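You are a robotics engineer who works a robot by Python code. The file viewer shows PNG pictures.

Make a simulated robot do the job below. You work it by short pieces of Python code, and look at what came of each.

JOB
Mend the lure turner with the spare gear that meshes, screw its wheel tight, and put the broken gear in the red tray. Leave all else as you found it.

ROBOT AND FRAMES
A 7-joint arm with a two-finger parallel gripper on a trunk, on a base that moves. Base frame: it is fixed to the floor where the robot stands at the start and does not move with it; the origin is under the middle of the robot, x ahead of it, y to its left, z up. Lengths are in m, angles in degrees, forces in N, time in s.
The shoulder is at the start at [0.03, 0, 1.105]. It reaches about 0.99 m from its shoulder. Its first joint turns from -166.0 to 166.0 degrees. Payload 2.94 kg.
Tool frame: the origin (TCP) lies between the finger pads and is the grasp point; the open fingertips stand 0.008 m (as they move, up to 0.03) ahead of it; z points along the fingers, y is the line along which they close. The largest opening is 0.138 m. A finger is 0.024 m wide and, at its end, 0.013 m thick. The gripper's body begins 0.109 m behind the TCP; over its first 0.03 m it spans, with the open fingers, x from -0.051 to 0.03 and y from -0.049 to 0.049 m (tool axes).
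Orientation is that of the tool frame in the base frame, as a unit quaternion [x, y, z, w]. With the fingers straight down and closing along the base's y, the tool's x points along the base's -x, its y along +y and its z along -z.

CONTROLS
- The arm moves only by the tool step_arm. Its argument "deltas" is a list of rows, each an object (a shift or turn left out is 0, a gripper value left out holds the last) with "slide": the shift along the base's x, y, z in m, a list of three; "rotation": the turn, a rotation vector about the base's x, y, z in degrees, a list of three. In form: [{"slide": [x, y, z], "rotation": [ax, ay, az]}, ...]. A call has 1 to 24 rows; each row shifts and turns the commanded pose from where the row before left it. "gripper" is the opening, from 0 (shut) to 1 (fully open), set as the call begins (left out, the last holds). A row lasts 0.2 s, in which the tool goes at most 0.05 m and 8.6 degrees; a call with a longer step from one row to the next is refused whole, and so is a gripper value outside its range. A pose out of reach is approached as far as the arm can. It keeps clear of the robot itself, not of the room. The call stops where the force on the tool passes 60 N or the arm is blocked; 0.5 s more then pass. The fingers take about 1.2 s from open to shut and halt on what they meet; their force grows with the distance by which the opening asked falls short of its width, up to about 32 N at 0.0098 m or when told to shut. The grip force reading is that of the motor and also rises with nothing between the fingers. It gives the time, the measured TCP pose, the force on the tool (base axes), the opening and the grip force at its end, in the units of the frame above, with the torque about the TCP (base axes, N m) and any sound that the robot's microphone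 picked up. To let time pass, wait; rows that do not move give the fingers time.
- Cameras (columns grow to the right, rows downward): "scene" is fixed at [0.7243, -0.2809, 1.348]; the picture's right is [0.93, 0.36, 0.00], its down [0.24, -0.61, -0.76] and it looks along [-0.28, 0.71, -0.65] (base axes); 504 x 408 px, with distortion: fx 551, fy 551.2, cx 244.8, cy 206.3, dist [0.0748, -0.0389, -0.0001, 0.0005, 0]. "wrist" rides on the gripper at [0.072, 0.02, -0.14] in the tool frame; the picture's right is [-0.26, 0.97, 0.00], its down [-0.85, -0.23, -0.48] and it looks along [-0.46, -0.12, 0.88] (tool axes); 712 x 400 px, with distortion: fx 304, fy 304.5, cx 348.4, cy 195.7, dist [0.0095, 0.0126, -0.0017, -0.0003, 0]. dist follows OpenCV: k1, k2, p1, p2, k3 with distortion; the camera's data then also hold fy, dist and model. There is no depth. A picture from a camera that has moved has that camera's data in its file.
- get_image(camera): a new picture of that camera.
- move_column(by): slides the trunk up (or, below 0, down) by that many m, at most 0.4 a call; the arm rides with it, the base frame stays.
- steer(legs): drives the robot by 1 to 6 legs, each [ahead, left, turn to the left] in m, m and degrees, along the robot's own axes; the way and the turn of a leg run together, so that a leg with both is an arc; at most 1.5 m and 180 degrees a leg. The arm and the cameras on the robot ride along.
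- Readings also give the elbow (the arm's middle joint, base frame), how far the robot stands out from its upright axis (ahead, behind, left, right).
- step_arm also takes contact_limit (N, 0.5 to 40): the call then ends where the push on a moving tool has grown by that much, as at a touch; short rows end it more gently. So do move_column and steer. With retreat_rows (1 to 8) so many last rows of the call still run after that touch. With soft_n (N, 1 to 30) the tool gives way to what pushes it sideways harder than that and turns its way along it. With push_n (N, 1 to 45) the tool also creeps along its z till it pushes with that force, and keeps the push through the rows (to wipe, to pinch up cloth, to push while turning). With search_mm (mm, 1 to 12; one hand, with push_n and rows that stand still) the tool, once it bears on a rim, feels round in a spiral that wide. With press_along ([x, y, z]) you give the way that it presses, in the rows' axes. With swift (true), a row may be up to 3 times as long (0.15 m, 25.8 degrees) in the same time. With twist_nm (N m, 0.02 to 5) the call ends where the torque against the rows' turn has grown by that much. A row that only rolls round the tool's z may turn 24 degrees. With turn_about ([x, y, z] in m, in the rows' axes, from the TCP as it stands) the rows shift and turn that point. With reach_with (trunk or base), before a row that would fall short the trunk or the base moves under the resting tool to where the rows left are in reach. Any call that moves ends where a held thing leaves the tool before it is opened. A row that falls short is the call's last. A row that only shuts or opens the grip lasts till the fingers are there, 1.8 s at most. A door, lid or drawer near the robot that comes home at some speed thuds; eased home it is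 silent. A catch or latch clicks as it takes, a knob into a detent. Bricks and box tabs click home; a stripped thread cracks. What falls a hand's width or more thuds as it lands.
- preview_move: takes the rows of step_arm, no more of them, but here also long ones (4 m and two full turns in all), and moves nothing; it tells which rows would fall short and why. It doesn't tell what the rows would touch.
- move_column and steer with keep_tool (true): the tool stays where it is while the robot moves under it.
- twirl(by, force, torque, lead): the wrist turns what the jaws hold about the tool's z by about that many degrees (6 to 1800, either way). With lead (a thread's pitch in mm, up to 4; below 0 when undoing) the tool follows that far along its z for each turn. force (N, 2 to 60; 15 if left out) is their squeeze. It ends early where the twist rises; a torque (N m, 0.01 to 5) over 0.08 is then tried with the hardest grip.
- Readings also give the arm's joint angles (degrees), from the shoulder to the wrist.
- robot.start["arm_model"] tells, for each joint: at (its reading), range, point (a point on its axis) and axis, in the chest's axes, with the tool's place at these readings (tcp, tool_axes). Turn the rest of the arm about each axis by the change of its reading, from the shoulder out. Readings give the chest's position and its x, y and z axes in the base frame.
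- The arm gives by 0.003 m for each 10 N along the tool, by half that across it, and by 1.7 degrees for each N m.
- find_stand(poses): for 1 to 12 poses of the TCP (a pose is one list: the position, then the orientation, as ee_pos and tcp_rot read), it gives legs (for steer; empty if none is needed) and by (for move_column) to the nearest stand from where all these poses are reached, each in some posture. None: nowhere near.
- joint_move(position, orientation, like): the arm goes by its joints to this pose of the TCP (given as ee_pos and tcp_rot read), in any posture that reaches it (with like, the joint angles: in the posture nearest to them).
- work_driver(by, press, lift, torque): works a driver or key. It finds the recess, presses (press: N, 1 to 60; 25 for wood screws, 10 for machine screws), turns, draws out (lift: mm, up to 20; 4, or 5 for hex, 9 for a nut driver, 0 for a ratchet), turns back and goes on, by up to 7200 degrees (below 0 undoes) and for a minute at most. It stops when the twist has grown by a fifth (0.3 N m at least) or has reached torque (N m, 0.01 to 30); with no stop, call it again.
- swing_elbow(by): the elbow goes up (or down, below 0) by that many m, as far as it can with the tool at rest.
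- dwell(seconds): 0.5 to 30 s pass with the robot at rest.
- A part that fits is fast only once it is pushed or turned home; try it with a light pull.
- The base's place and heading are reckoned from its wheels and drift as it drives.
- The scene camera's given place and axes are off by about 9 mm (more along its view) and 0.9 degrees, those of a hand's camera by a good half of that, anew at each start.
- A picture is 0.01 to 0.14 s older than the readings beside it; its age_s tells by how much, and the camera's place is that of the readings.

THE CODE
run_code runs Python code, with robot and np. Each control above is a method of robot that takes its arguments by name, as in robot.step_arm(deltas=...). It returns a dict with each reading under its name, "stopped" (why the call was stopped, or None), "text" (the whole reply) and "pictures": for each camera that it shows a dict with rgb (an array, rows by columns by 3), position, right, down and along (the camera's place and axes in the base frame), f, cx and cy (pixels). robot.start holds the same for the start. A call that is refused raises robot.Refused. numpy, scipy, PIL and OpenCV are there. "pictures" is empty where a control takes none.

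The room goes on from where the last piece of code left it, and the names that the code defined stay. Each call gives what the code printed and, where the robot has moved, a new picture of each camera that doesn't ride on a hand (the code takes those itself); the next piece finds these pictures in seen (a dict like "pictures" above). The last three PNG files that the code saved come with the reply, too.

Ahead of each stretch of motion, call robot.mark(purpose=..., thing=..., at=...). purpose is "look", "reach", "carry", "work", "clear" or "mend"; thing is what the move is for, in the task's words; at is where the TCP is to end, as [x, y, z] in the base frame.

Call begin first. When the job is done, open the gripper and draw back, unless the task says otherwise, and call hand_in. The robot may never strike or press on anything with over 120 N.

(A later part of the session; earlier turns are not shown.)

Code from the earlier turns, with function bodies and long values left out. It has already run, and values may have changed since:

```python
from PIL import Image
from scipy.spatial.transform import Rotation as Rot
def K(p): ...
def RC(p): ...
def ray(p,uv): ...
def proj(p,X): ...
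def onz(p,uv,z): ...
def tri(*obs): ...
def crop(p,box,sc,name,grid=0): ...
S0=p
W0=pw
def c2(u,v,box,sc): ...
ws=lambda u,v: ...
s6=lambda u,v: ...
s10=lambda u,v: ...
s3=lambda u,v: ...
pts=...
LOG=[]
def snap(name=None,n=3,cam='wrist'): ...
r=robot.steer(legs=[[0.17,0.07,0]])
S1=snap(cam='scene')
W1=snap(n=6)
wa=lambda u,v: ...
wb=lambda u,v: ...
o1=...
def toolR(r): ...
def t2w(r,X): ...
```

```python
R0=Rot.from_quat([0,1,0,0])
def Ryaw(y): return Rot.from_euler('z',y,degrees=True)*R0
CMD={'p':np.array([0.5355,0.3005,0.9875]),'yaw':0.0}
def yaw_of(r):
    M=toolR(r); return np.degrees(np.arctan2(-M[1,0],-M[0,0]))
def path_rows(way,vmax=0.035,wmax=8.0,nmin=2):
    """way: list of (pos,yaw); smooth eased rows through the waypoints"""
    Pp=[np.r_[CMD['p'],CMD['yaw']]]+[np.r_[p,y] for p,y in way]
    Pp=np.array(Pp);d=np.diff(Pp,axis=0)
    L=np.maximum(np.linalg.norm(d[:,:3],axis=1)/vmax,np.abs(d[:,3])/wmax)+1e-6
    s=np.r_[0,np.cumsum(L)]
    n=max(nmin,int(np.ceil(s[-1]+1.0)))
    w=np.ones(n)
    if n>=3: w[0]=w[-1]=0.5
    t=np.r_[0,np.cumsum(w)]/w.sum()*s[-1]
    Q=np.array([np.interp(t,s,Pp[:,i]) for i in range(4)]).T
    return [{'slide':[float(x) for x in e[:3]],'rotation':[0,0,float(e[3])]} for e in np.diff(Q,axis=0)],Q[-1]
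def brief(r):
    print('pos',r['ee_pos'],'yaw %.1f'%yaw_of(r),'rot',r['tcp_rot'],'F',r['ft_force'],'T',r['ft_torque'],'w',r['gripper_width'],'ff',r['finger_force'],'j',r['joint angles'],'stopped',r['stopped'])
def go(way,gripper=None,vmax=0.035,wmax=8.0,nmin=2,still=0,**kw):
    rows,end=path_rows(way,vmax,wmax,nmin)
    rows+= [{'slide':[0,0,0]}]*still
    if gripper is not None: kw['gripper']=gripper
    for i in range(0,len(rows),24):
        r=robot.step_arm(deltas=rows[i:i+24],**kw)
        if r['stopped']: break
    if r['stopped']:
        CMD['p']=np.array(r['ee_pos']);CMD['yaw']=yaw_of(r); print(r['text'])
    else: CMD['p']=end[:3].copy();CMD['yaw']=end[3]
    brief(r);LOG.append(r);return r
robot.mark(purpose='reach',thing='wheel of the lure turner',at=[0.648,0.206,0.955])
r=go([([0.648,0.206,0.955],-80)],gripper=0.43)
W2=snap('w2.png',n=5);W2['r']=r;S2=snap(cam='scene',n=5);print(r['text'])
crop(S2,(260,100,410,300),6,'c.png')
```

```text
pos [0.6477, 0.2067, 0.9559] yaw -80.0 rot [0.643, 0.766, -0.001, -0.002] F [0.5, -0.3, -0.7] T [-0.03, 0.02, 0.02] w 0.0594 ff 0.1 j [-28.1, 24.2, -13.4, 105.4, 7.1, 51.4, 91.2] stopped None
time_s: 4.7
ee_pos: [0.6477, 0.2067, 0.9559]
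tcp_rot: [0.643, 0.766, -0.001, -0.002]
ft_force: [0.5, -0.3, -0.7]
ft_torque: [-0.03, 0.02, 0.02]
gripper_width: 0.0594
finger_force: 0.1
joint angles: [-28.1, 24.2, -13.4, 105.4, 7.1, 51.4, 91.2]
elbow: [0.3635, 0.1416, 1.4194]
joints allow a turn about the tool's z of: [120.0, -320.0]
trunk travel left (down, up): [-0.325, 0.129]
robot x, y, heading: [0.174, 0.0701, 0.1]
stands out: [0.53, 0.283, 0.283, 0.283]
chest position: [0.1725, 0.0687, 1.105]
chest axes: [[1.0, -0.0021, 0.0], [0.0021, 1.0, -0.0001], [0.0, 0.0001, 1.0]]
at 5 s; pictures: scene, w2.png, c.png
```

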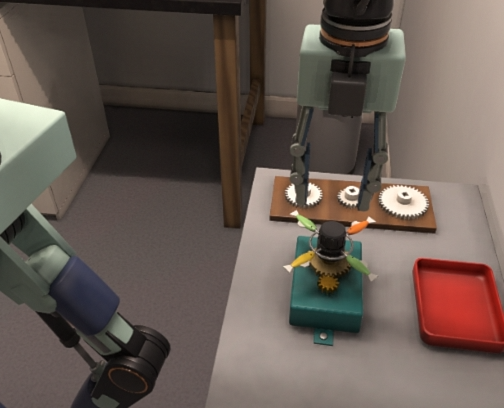

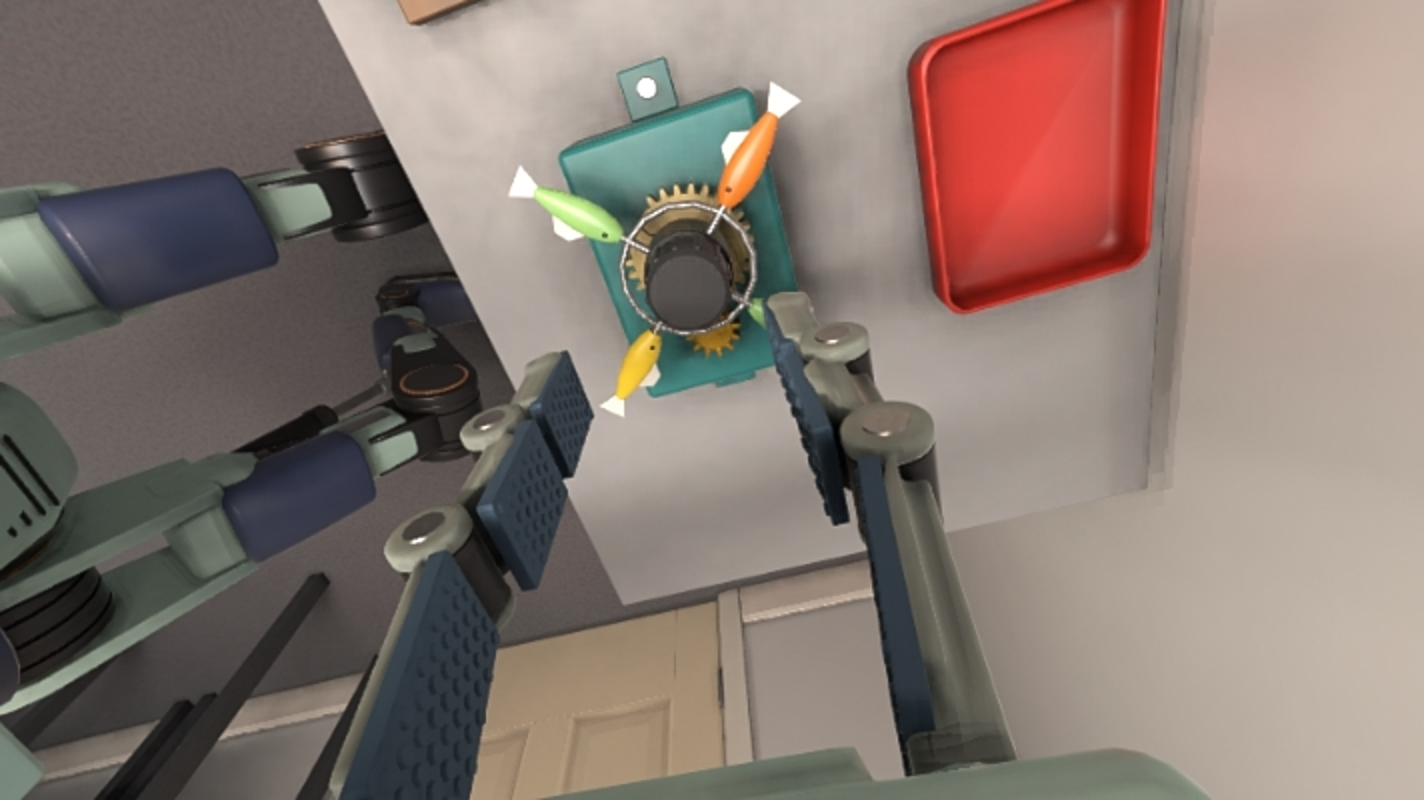

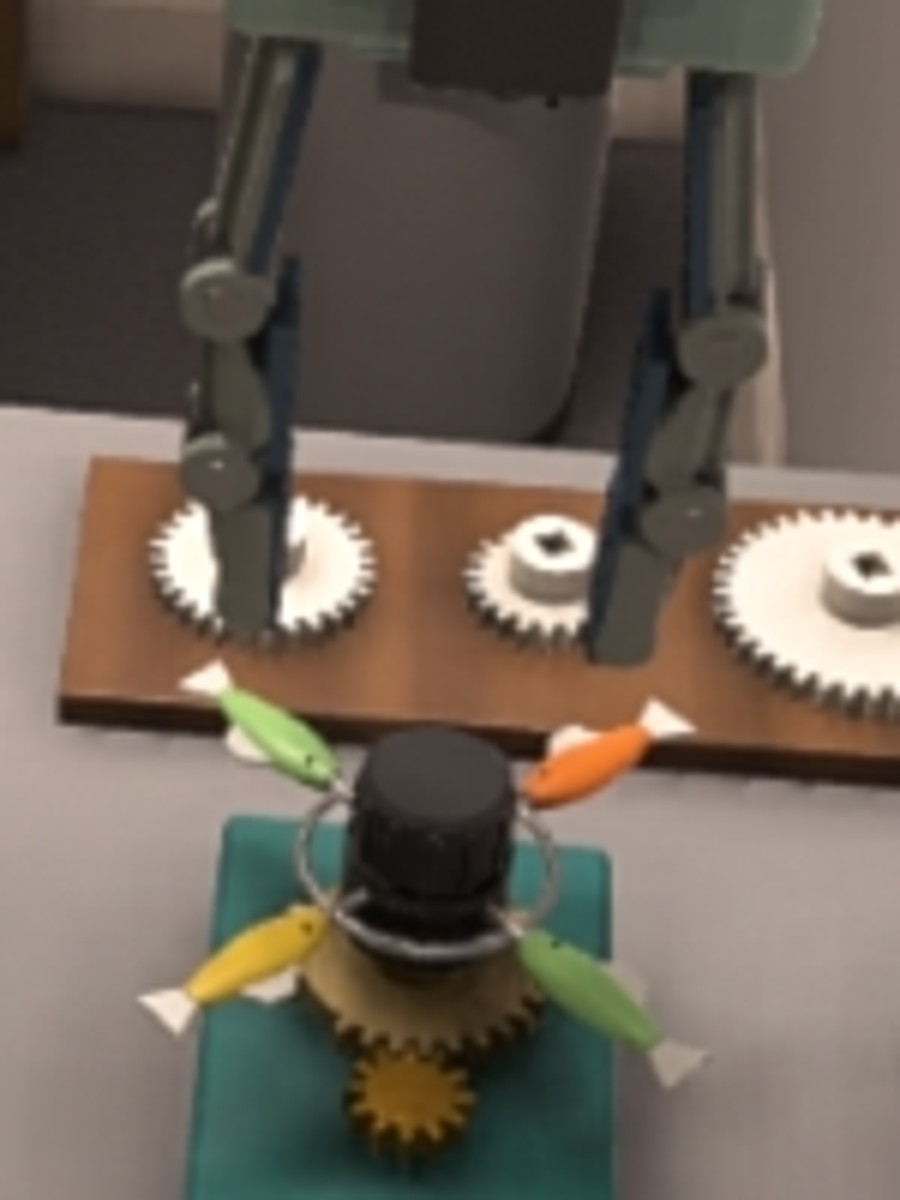

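```python
crop(W2,(245,20,415,220),7,'a.png');crop(W2,(250,135,430,275),8,'b.png');crop(W2,(190,0,320,100),8,'c.png')
```

```text
at 5 s; pictures: a.png, b.png, c.png
```

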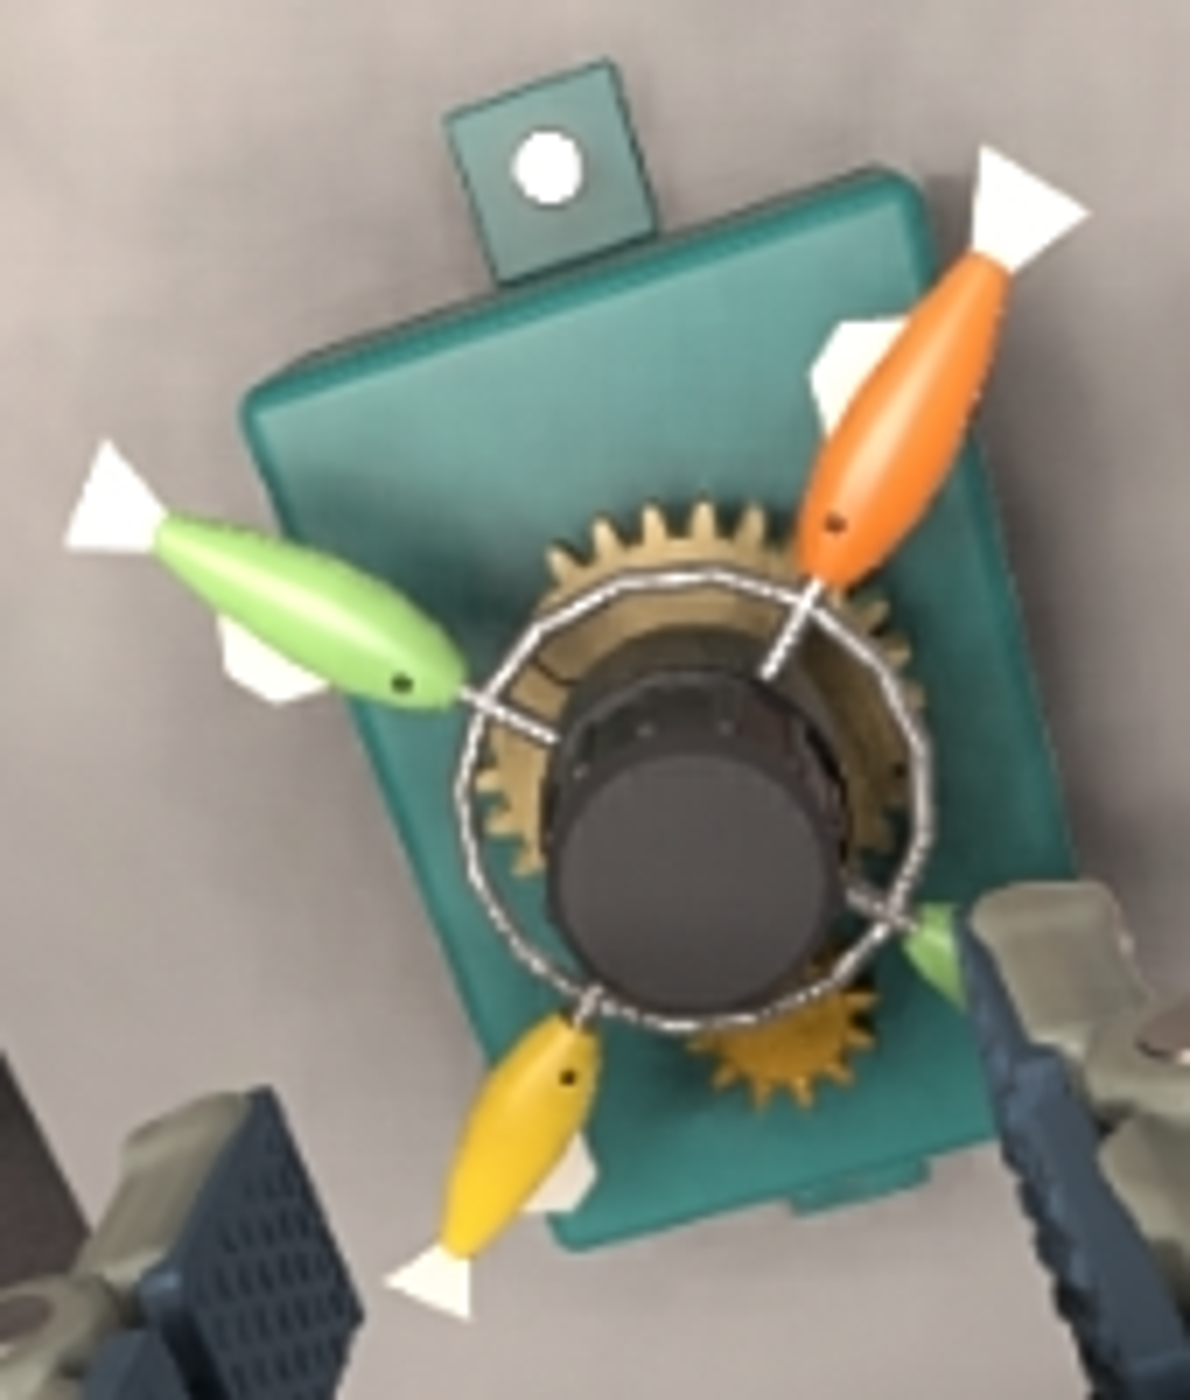

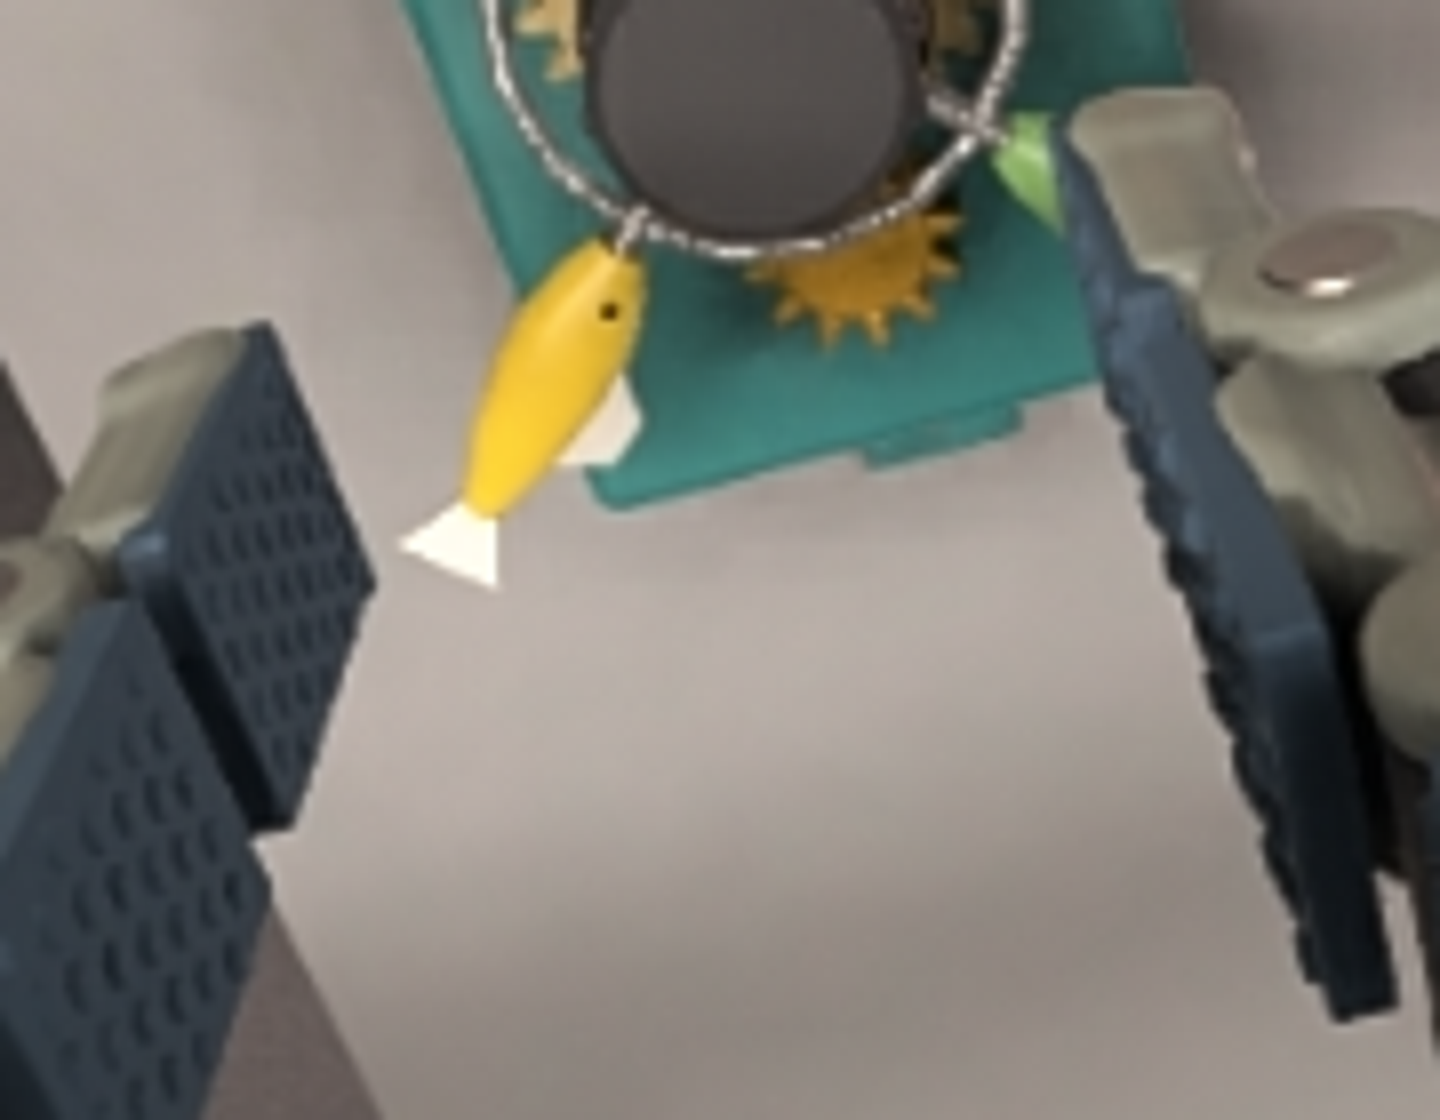

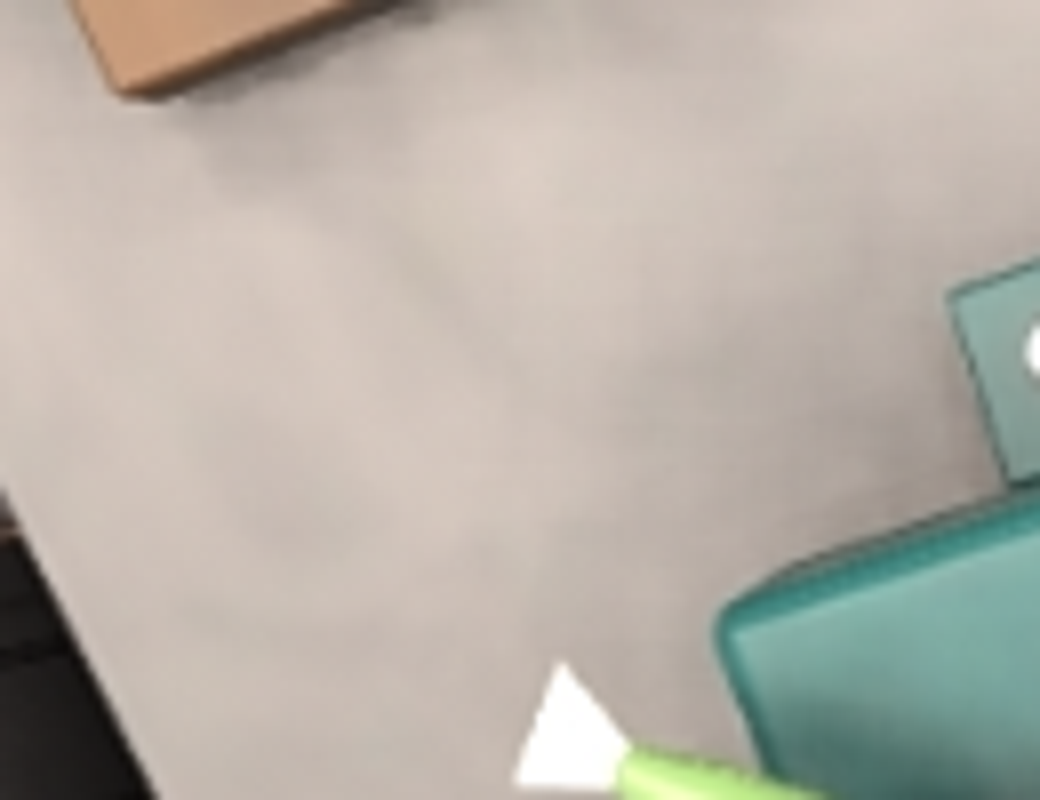

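```python
from scipy.optimize import least_squares
a2=lambda u,v:c2(u,v,(245,20),7); x2=lambda u,v:c2(u,v,(0,0),2)
OBS={'S':{},'W0':{},'W1':{},'W2':{}}
OBS['W2']={'o_ccw':a2(982,146),'o_cw':a2(1090,212),'g_cw':a2(107,438),'g_ccw':a2(66,547),'y_cw':a2(386,1281),'y_ccw':a2(469,1318),'eo':a2(835,523),'eg':a2(401,683),'ey':a2(568,1076),'knobtop':a2(693,880),'rivet':a2(548,168),'tab1':a2(444,119),'tab2':a2(610,57),'board_fl':c2(116,94,(190,0),8),'tc2':x2(623,604)}
OBS['W1']={'o_ccw':wb(852,606),'o_cw':wb(833,657),'g_ccw':wb(533,194),'g_cw':wb(606,215),'y_cw':wb(72,416),'eo':wb(652,588),'eg':wb(502,394),'ey':wb(271,511),'rivet':wb(782,203),'tab1':wb(797,134),'tab2':wb(846,216),'h_cw':wb(355,808),'h_ccw':wb(414,820),'tc1':x2(903,33),'tc2':x2(185,421),'board_bl':wa(553,56),'board_br':wa(935,1068)}
for k in ['g1hole','g2hole','g3hole','board_fl','board_fr','knobtop']:
    OBS['W1'][k]=o1[k];OBS['S'][k]=pts[k][0];OBS['W0'][k]=pts[k][1]
OBS['S'].update({'o_ccw':s10(938,163),'o_cw':s10(1012,214),'g_cw':s10(214,98),'g_ccw':s10(148,142),'y_cw':s10(80,666),'y_ccw':s10(148,724),'h_ccw':s10(1031,757),'h_cw':s10(958,810),'eo':s10(753,290),'eg':s10(365,268),'ey':s10(361,545),'tc1':s3(770,503),'board_bl':s6(152,97),'board_br':s6(1072,158)})
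OBS['W0'].update({'o_ccw':ws(673,817),'o_cw':ws(655,846),'g_ccw':ws(499,581),'g_cw':ws(544,594),'y_cw':ws(158,705),'y_ccw':ws(145,741),'eg':ws(459,697),'rivet':ws(585,487),'tab1':ws(597,443),'tab2':ws(625,494)})
VIEW={'S':S0,'W0':W0,'W1':W1,'W2':W2}
# nominal mount
Rt=toolR(W2['r']);print('mount',Rt.T@(W2['position']-W2['r']['ee_pos']),RC(W2)@Rt)
MP=np.array([0.072,0.02,-0.14]);MR=RC(W0)@R0.as_matrix()
u_,_,v_=np.linalg.svd((RC(W0)@R0.as_matrix()+RC(W1)@R0.as_matrix()+RC(W2)@Rt)/3);MR=u_@v_;print(MR)
def tool_from_cam(p):
    Rt=RC(p).T@MR; return p['position']-Rt@MP,Rt
def withpose(p,pos,R):
    q=dict(p);q['position']=pos;q['right'],q['down'],q['along']=R;return q
def rv(v): return Rot.from_rotvec(v).as_matrix()
def wcam(p,m,tp=None,Rt=None):
    if tp is None: tp,Rt=tool_from_cam(p)
    return withpose(p,tp+Rt@(MP+m[:3]),(Rt@rv(m[3:])@MR.T).T)
def scam(p,s): return withpose(p,p['position']+s[:3],(rv(s[3:])@RC(p).T).T)
b2=lambda u,v:c2(u,v,(250,135),8)
FING=[('W1','w',0,(1,-1),c2(503,180,(160,190),10)),('W1','w',0,(-1,-1),c2(692,515,(160,190),10)),('W1','w',0,(1,1),c2(162,143,(445,130),10)),('W1','w',0,(-1,1),c2(202,555,(445,130),10)),
('W2','w',1,(1,-1),b2(268,322)),('W2','w',1,(-1,-1),b2(377,583)),('W2','w',1,(1,1),b2(1052,135)),
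('W1','s',0,(1,1),c2(478,637,(215,0),8)),('W1','s',0,(-1,1),c2(614,657,(215,0),8)),('W2','s',1,(-1,-1),c2(276,635,(260,100),6)),('W2','s',1,(-1,1),c2(590,660,(260,100),6))]
WID=[0.138,0.0594]
def bundle(verbose=True):
    names=sorted({k for v in OBS.values() for k in v if sum(k in w for w in OBS.values())>1})
    wv=[v for v in VIEW if v!='S']
    X0=np.array([tri(*[(VIEW[v],OBS[v][k]) for v in OBS if k in OBS[v]])[0] for k in names])
    nw=len(WID)
    def unpack(x):
        m=x[:6];s=x[6:12];dr=x[12:15];hw=x[15];dw=x[16];tz=x[17:17+nw];o=17+nw
        pv=x[o:o+6*len(wv)].reshape(-1,6);X=x[o+6*len(wv):].reshape(-1,3)
        cams={'S':scam(S0,s)};tools={}
        for i,v in enumerate(wv):
            tp,Rt=tool_from_cam(VIEW[v]);tp=tp+pv[i,:3];Rt=rv(pv[i,3:])@Rt
            if v=='W0':
                Rz=rv([0,0,dr[2]]);tp=Rz@tp+[dr[0],dr[1],0];Rt=Rz@Rt
            tools[v]=(tp,Rt);cams[v]=wcam(VIEW[v],m,tp,Rt)
        return m,s,dr,hw,dw,tz,pv,X,cams,tools
    def res(x,show=False):
        m,s,dr,hw,dw,tz,pv,X,cams,tools=unpack(x);R=[]
        for v in OBS:
            ks=[k for k in OBS[v] if k in names]
            if not ks: continue
            e=proj(cams[v],X[[names.index(k) for k in ks]])-np.array([OBS[v][k] for k in ks]);R.append(e.ravel()/0.35)
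            if show: print(v,'rms %.2f'%np.sqrt((e**2).mean()),{k:tuple(np.round(q,1)) for k,q in zip(ks,e) if np.abs(q).max()>0.7})
        for v,c,wi,(sx,sy),uv in FING:
            tp,Rt=tools[v];Xf=tp+Rt@np.array([sx*hw,sy*(WID[wi]/2+dw),tz[wi]])
            e=proj(cams[v] if c=='w' else cams['S'],Xf)-uv;R.append(e/0.6)
            if show: print(v,c,np.round(e,1),end=';')
        R+=[m[:3]/0.004,m[3:]/np.radians(0.5),s[:3]/0.008,s[3:]/np.radians(0.8),dr[:2]/0.006,[dr[2]/np.radians(0.5),(hw-0.012)/0.001,dw/0.0007,(tz[0]-0.008)/0.001],(tz[1:]-0.025)/0.02,(pv[:,:3]/0.0006).ravel(),(pv[:,3:]/np.radians(0.12)).ravel()]
        return np.concatenate(R)
    x0=np.r_[np.zeros(15),0.012,0,0.008,[0.025]*(nw-1),np.zeros(6*len(wv)),X0.ravel()]
    so=least_squares(res,x0,loss='soft_l1',f_scale=2,x_scale=0.001)
    m,s,dr,hw,dw,tz,pv,X,cams,tools=unpack(so.x)
    sd=np.sqrt(np.diag(np.linalg.inv(so.jac.T@so.jac)))
    if verbose:
        res(so.x,True);print('\ncost',so.cost,'\nm',m[:3],np.degrees(m[3:]),'sd',sd[:3],'\ns',s[:3],np.degrees(s[3:]),'drift',dr,'hw',hw,'dw',dw,'tz',tz,sd[17:17+nw]);print(pv)
        for k,q,e in zip(names,X,sd[-X.size:].reshape(-1,3)): print(k,q,e)
    return dict(m=m,s=s,tz=tz,X=dict(zip(names,X)),cams=cams,tools=tools)
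B=bundle()
```

```text
mount [ 0.0725  0.0214 -0.1387] [[-0.262   0.9651 -0.0016]
 [-0.8481 -0.231  -0.4769]
 [-0.4606 -0.1235  0.879 ]]
[[-0.2628  0.9649 -0.0009]
 [-0.8487 -0.2316 -0.4754]
 [-0.4589 -0.1241  0.8798]]
S rms 0.24 {'knobtop': (np.float64(-0.0), np.float64(1.0))}
W0 rms 0.19 {}
W1 rms 0.21 {}
W2 rms 0.29 {'tc2': (np.float64(-0.0), np.float64(-1.2))}
W1 w [ 0.1 -0.4];W1 w [-0.  -0.5];W1 w [0.4 0.5];W1 w [0.2 0. ];W2 w [0.3 0.2];W2 w [-0.1  0.4];W2 w [-0.4 -1.2];W1 s [ 0.3 -0.3];W1 s [-0.2 -0.1];W2 s [-0.3 -1. ];W2 s [-0.7  0.4];
cost 43.256968757863675 
m [0.0029 0.0054 0.0011] [-0.661   0.0862 -0.2952] sd [0.0005 0.0007 0.0012] 
s [ 0.0034 -0.0081  0.0018] [-0.9211  0.3948 -1.0876] drift [ 0.0024  0.0011 -0.0026] hw 0.011818137696843726 dw 0.00013451492533256797 tz [0.008  0.0283] [0.001  0.0012]
[[ 0.      0.      0.0002  0.0015 -0.0014 -0.0001]
 [ 0.0006  0.0004  0.0004 -0.003   0.0003  0.0003]
 [-0.0007 -0.0004 -0.0007  0.001  -0.0007  0.0015]]
board_bl [0.5176 0.4047 0.7825] [0.0009 0.0013 0.0021]
board_br [0.7582 0.4616 0.7817] [0.0015 0.0018 0.0022]
board_fl [0.5399 0.31   0.7809] [0.0008 0.0008 0.0019]
board_fr [0.7798 0.3656 0.7819] [0.0015 0.0014 0.0021]
eg [0.6219 0.2301 0.8553] [0.0007 0.0006 0.0015]
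eo [0.6707 0.2429 0.8553] [0.0008 0.0007 0.0016]
ey [0.6346 0.1813 0.8557] [0.0007 0.0007 0.0016]
g1hole [0.5763 0.3688 0.8029] [0.0008 0.001  0.0018]
g2hole [0.6489 0.3857 0.8025] [0.0009 0.0012 0.0018]
g3hole [0.7258 0.4034 0.8024] [0.0012 0.0014 0.0019]
g_ccw [0.5874 0.2473 0.8522] [0.0006 0.0006 0.0015]
g_cw [0.5942 0.2578 0.8527] [0.0006 0.0006 0.0015]
h_ccw [0.7176 0.1768 0.853 ] [0.001  0.0009 0.0017]
h_cw [0.7112 0.1662 0.8527] [0.001  0.0009 0.0017]
knobtop [0.6524 0.212  0.8761] [0.0007 0.0007 0.0015]
o_ccw [0.6877 0.2774 0.8527] [0.0008 0.0007 0.0016]
o_cw [0.6986 0.2707 0.8529] [0.0009 0.0007 0.0016]
rivet [0.6389 0.2772 0.7751] [0.0008 0.0008 0.002 ]
tab1 [0.6255 0.284  0.7715] [0.0008 0.0008 0.002 ]
tab2 [0.6483 0.2892 0.7711] [0.0008 0.0009 0.0021]
tc1 [0.4759 0.4327 0.7698] [0.0011 0.0016 0.0024]
tc2 [ 0.5787 -0.0604  0.7666] [0.0012 0.0025 0.0033]
y_ccw [0.6176 0.147  0.8529] [0.0007 0.0008 0.0016]
y_cw [0.6073 0.1534 0.8523] [0.0007 0.0008 0.0016]
at 5 s; pictures: none, as the robot has not moved
```

```python
robot.mark(purpose='reach',thing='wheel of the lure turner',at=[0.6524,0.212,0.891])
r=go([([0.6524,0.2118,0.925],-80),([0.6524,0.2118,0.891],-80)],gripper=0.34,vmax=0.015)
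W3=snap(n=5);W3['r']=r;S3=snap(cam='scene',n=5)
crop(S3,(275,170,395,310),8,'c.png');crop(W3,(220,50,470,290),5,'a.png')
```

```text
pos [0.6539, 0.2123, 0.8897] yaw -80.0 rot [0.643, 0.766, -0.001, 0.0] F [-0.1, 0.0, -0.6] T [0.01, 0.01, 0.03] w 0.0472 ff 0.0 j [-27.4, 31.1, -12.1, 106.9, 9.2, 43.0, 90.1] stopped None
at 6 s; pictures: scene, c.png, a.png
```

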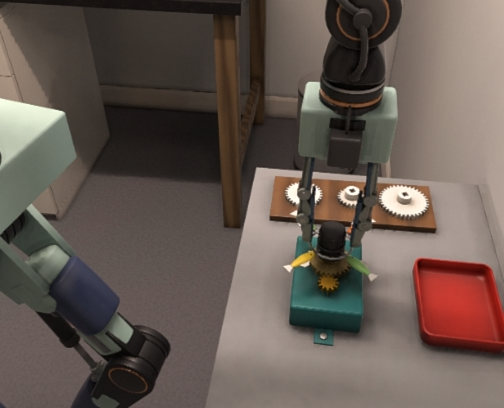

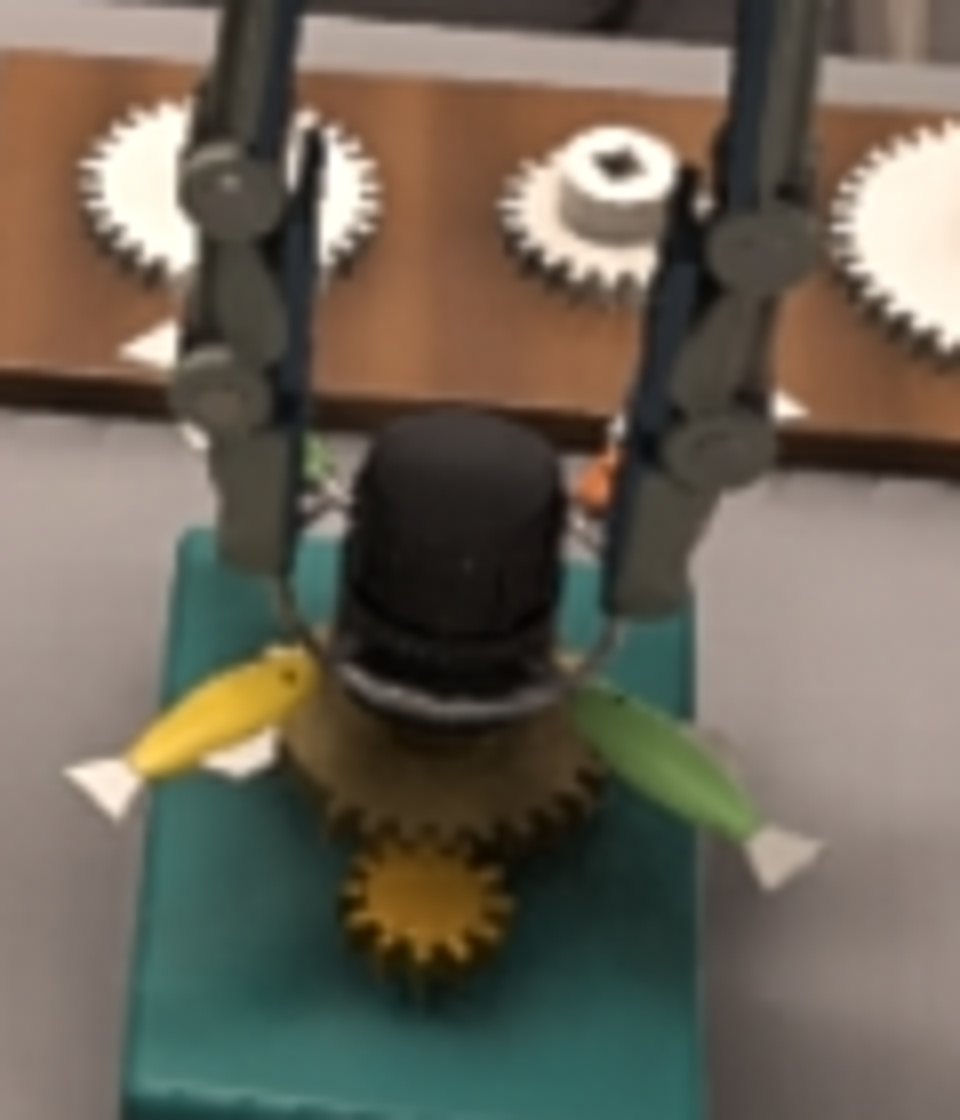

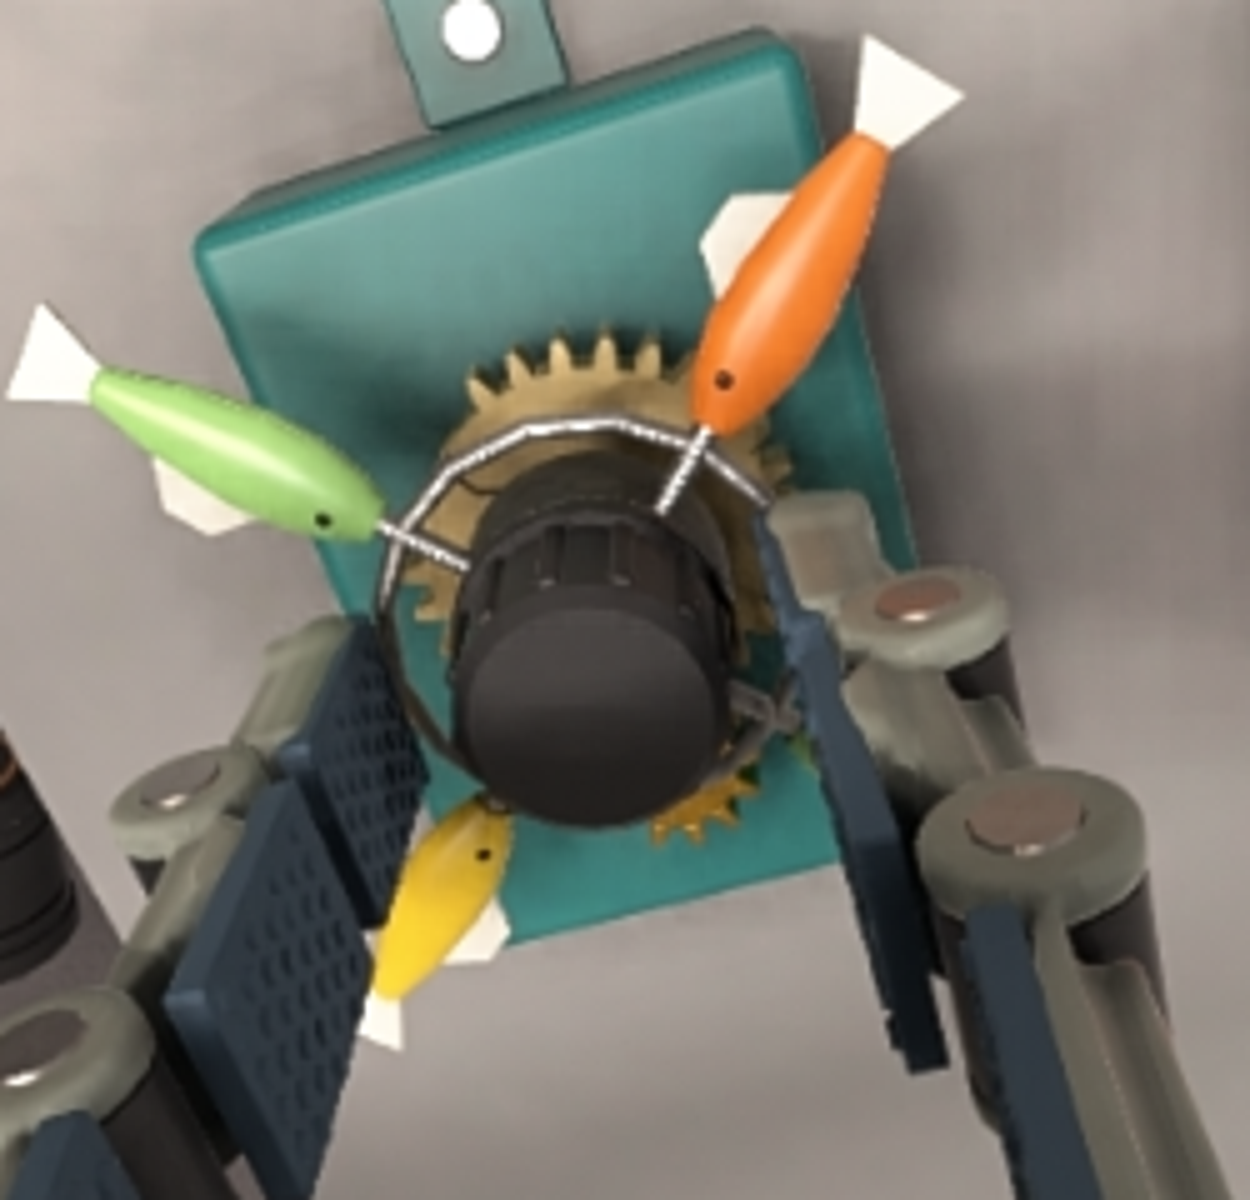

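```python
a3=lambda u,v:c2(u,v,(220,50),5)
VIEW['W3']=W3
OBS['W3']={'o_ccw':a3(866,33),'o_cw':a3(965,95),'g_cw':a3(42,302),'g_ccw':a3(6,399),'y_ccw':a3(402,1052),'eo':a3(724,380),'eg':a3(323,520),'ey':a3(484,854),'rivet':a3(472,29)}
WID.append(0.0472)
FING+=[('W3','w',2,(1,-1),a3(374,622)),('W3','w',2,(-1,-1),a3(429,778)),('W3','w',2,(1,1),a3(753,517)),('W3','s',2,(-1,-1),c2(288,574,(275,170),8)),('W3','s',2,(-1,1),c2(606,612,(275,170),8))]
B=bundle()
print(B['tools']['W3'], tool_from_cam(W3)[0])
X=B['X'];print('centre from tails',np.mean([X[k] for k in ['o_ccw','o_cw','g_cw','g_ccw','y_cw','y_ccw','h_cw','h_ccw']],0))
```

```text
S rms 0.25 {'knobtop': (np.float64(-0.0), np.float64(1.0))}
W0 rms 0.18 {}
W1 rms 0.23 {}
W2 rms 0.29 {'tc2': (np.float64(-0.0), np.float64(-1.2))}
W3 rms 0.12 {}
W1 w [ 0.3 -0.1];W1 w [ 0.  -0.6];W1 w [0.4 0.7];W1 w [ 0.2 -0.2];W2 w [0.4 0.4];W2 w [-0.1  0.2];W2 w [-0.4 -1.1];W1 s [ 0.3 -0.3];W1 s [-0.3 -0.1];W2 s [-0.3 -1. ];W2 s [-0.6  0.4];W3 w [-1.4 -1.1];W3 w [0.3 0.5];W3 w [0.3 0.2];W3 s [0.4 0.1];W3 s [-0.7 -0. ];
cost 51.867719320121985 
m [0.003  0.0054 0.0009] [-0.6573  0.0837 -0.2621] sd [0.0005 0.0007 0.0011] 
s [ 0.0032 -0.009   0.0022] [-0.9283  0.4019 -1.1282] drift [ 0.0022  0.0008 -0.0025] hw 0.011703382217232838 dw 0.0001860922203694576 tz [0.008  0.0285 0.0283] [0.001  0.0012 0.0012]
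[[ 0.      0.      0.0002  0.0014 -0.0012 -0.0001]
 [ 0.0007  0.0002  0.0003 -0.0032  0.0003  0.0001]
 [-0.0006 -0.0009 -0.0007  0.0007 -0.0009  0.0014]
 [-0.0001  0.0005  0.      0.0001  0.     -0.0001]]
board_bl [0.5176 0.4045 0.7822] [0.0008 0.0011 0.0019]
board_br [0.7585 0.4613 0.7814] [0.0012 0.0014 0.0019]
board_fl [0.54   0.3097 0.7806] [0.0007 0.0007 0.0015]
board_fr [0.7802 0.3652 0.7816] [0.0012 0.0011 0.0017]
eg [0.6219 0.2298 0.8551] [0.0005 0.0005 0.0013]
eo [0.6709 0.2425 0.8551] [0.0005 0.0005 0.0013]
ey [0.6347 0.1809 0.8553] [0.0005 0.0006 0.0013]
g1hole [0.5764 0.3686 0.8026] [0.0007 0.0008 0.0015]
g2hole [0.6491 0.3855 0.8022] [0.0008 0.0009 0.0016]
g3hole [0.7261 0.4031 0.8021] [0.001  0.0011 0.0016]
g_ccw [0.5873 0.2468 0.8522] [0.0005 0.0005 0.0013]
g_cw [0.5943 0.2574 0.8524] [0.0005 0.0005 0.0013]
h_ccw [0.7177 0.1763 0.8528] [0.0007 0.0008 0.0014]
h_cw [0.7113 0.1656 0.8525] [0.0007 0.0008 0.0014]
knobtop [0.6525 0.2116 0.876 ] [0.0005 0.0006 0.0013]
o_ccw [0.688  0.2771 0.8524] [0.0005 0.0006 0.0013]
o_cw [0.6986 0.2702 0.8528] [0.0006 0.0006 0.0014]
rivet [0.6391 0.2768 0.7746] [0.0006 0.0007 0.0016]
tab1 [0.6256 0.2836 0.7711] [0.0006 0.0007 0.0017]
tab2 [0.6484 0.2888 0.7708] [0.0006 0.0007 0.0017]
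tc1 [0.4759 0.4326 0.7695] [0.0009 0.0013 0.0021]
tc2 [ 0.5785 -0.0612  0.7663] [0.001  0.0023 0.0028]
y_ccw [0.6176 0.1464 0.8529] [0.0005 0.0007 0.0013]
y_cw [0.6073 0.1529 0.8521] [0.0005 0.0006 0.0013]
(array([0.6519, 0.2121, 0.8894]), array([[-0.1743,  0.9847, -0.0039],
       [ 0.9847,  0.1743, -0.0008],
       [-0.0001, -0.0039, -1.    ]])) [0.652  0.2116 0.8894]
centre from tails [0.6528 0.2116 0.8525]
at 6 s; pictures: none, as the robot has not moved
```

```python
robot.mark(purpose='work',thing='wheel of the lure turner',at=[0.6524,0.212,0.891])
r=robot.step_arm(deltas=[{'slide':[0,0,0]}]*3,gripper=0.0);brief(r)
for d in [0.7,0.7,1.0,2.0]:
    r=robot.step_arm(deltas=[{'rotation':[0,0,d]}],twist_nm=0.6);brief(r);CMD['yaw']+=d
    if r['stopped']: print(r['text']);break
print(r['text'])
W4=snap(n=3);crop(W4,(220,50,470,290),5,'a.png')
```

```text
pos [0.6535, 0.2119, 0.8903] yaw -80.0 rot [0.643, 0.766, 0.001, -0.001] F [2.6, 0.5, 0.6] T [-0.01, -0.07, 0.01] w 0.0312 ff 31.6 j [-27.4, 31.1, -12.1, 107.0, 9.2, 42.8, 90.1] stopped None
pos [0.6535, 0.2119, 0.8903] yaw -80.0 rot [0.643, 0.766, 0.001, -0.001] F [2.9, 1.7, -0.1] T [0.02, -0.03, -0.22] w 0.0312 ff 32.0 j [-27.4, 31.1, -12.1, 107.0, 9.2, 42.8, 90.0] stopped None
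pos [0.6535, 0.2119, 0.8903] yaw -79.3 rot [0.638, 0.77, 0.0, 0.0] F [3.4, 1.6, 0.1] T [-0.01, -0.01, -0.31] w 0.0312 ff 32.0 j [-27.2, 31.1, -11.9, 107.0, 9.1, 42.8, 89.4] stopped None
pos [0.6535, 0.2119, 0.8903] yaw -78.2 rot [0.631, 0.776, -0.001, 0.0] F [1.7, 1.2, -0.2] T [-0.01, 0.02, -0.33] w 0.0312 ff 31.8 j [-27.0, 31.1, -11.6, 107.0, 8.9, 42.7, 88.5] stopped None
pos [0.6535, 0.2119, 0.8903] yaw -76.2 rot [0.617, 0.787, 0.001, -0.001] F [3.5, 1.5, -1.5] T [-0.03, -0.01, -0.24] w 0.0312 ff 31.8 j [-26.7, 31.0, -11.2, 107.1, 8.6, 42.7, 86.9] stopped None
time_s: 9.7
ee_pos: [0.6535, 0.2119, 0.8903]
tcp_rot: [0.617, 0.787, 0.001, -0.001]
ft_force: [3.5, 1.5, -1.5]
ft_torque: [-0.03, -0.01, -0.24]
gripper_width: 0.0312
finger_force: 31.8
joint angles: [-26.7, 31.0, -11.2, 107.1, 8.6, 42.7, 86.9]
elbow: [0.3973, 0.16, 1.3958]
joints allow a turn about the tool's z of: [130.0, -310.0]
trunk travel left (down, up): [-0.325, 0.129]
robot x, y, heading: [0.174, 0.0701, 0.1]
stands out: [0.535, 0.283, 0.283, 0.283]
chest position: [0.1723, 0.069, 1.1049]
chest axes: [[1.0, -0.0021, -0.0007], [0.0021, 1.0, -0.0002], [0.0007, 0.0002, 1.0]]
at 10 s; pictures: scene, a.png
```

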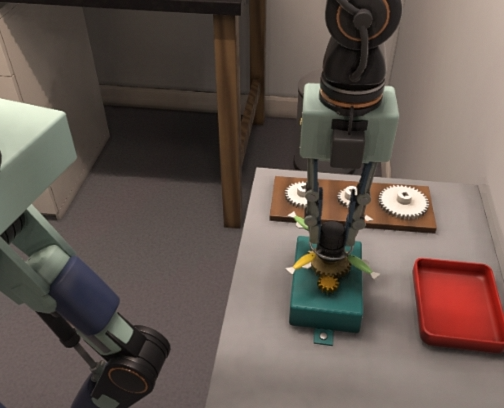

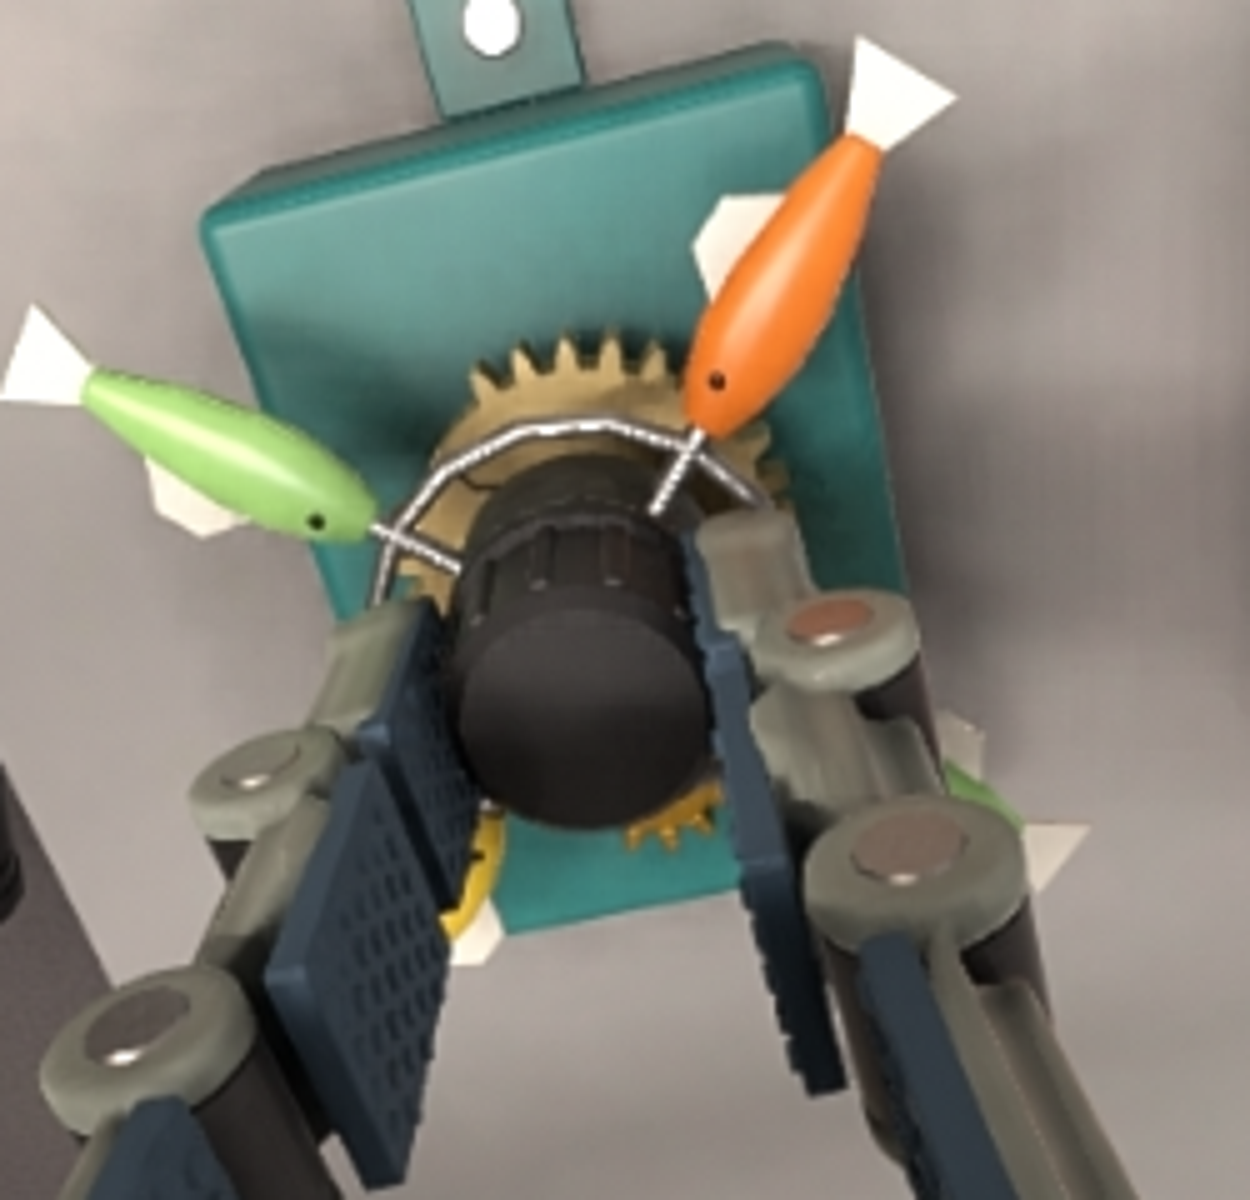

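```python
rows=[{'rotation':[0,0,d]} for d in [8,12]+[20]*7+[12,8]]
r=robot.step_arm(deltas=rows+[{'slide':[0,0,0]}]*2,twist_nm=0.5);print(r['text']);brief(r)
if not r['stopped']: CMD['yaw']+=180
W5=snap(n=4);W5['r']=r;S5=snap(cam='scene',n=4);crop(W5,(200,30,490,300),4,'a.png');crop(S5,(275,170,395,310),8,'c.png')
```

```text
time_s: 12.3
ee_pos: [0.6536, 0.2107, 0.8902]
tcp_rot: [0.79, -0.613, 0.001, 0.0]
ft_force: [6.0, 0.5, -3.0]
mean force: [5.37, -0.11, -2.62]
ft_torque: [0.0, 0.01, -0.11]
gripper_width: 0.0312
finger_force: 32.3
joint angles: [6.5, 33.9, 30.7, 107.2, -23.8, 45.1, -67.5]
elbow: [0.4256, 0.0589, 1.3901]
joints allow a turn about the tool's z of: [310.0, -130.0]
trunk travel left (down, up): [-0.325, 0.129]
robot x, y, heading: [0.174, 0.0701, 0.1]
stands out: [0.535, 0.283, 0.283, 0.283]
chest position: [0.1725, 0.0694, 1.1044]
chest axes: [[1.0, -0.0021, -0.001], [0.0021, 1.0, -0.0001], [0.001, 0.0001, 1.0]]
pos [0.6536, 0.2107, 0.8902] yaw 104.4 rot [0.79, -0.613, 0.001, 0.0] F [6.0, 0.5, -3.0] T [0.0, 0.01, -0.11] w 0.0312 ff 32.3 j [6.5, 33.9, 30.7, 107.2, -23.8, 45.1, -67.5] stopped None
at 12 s; pictures: scene, a.png, c.png
```

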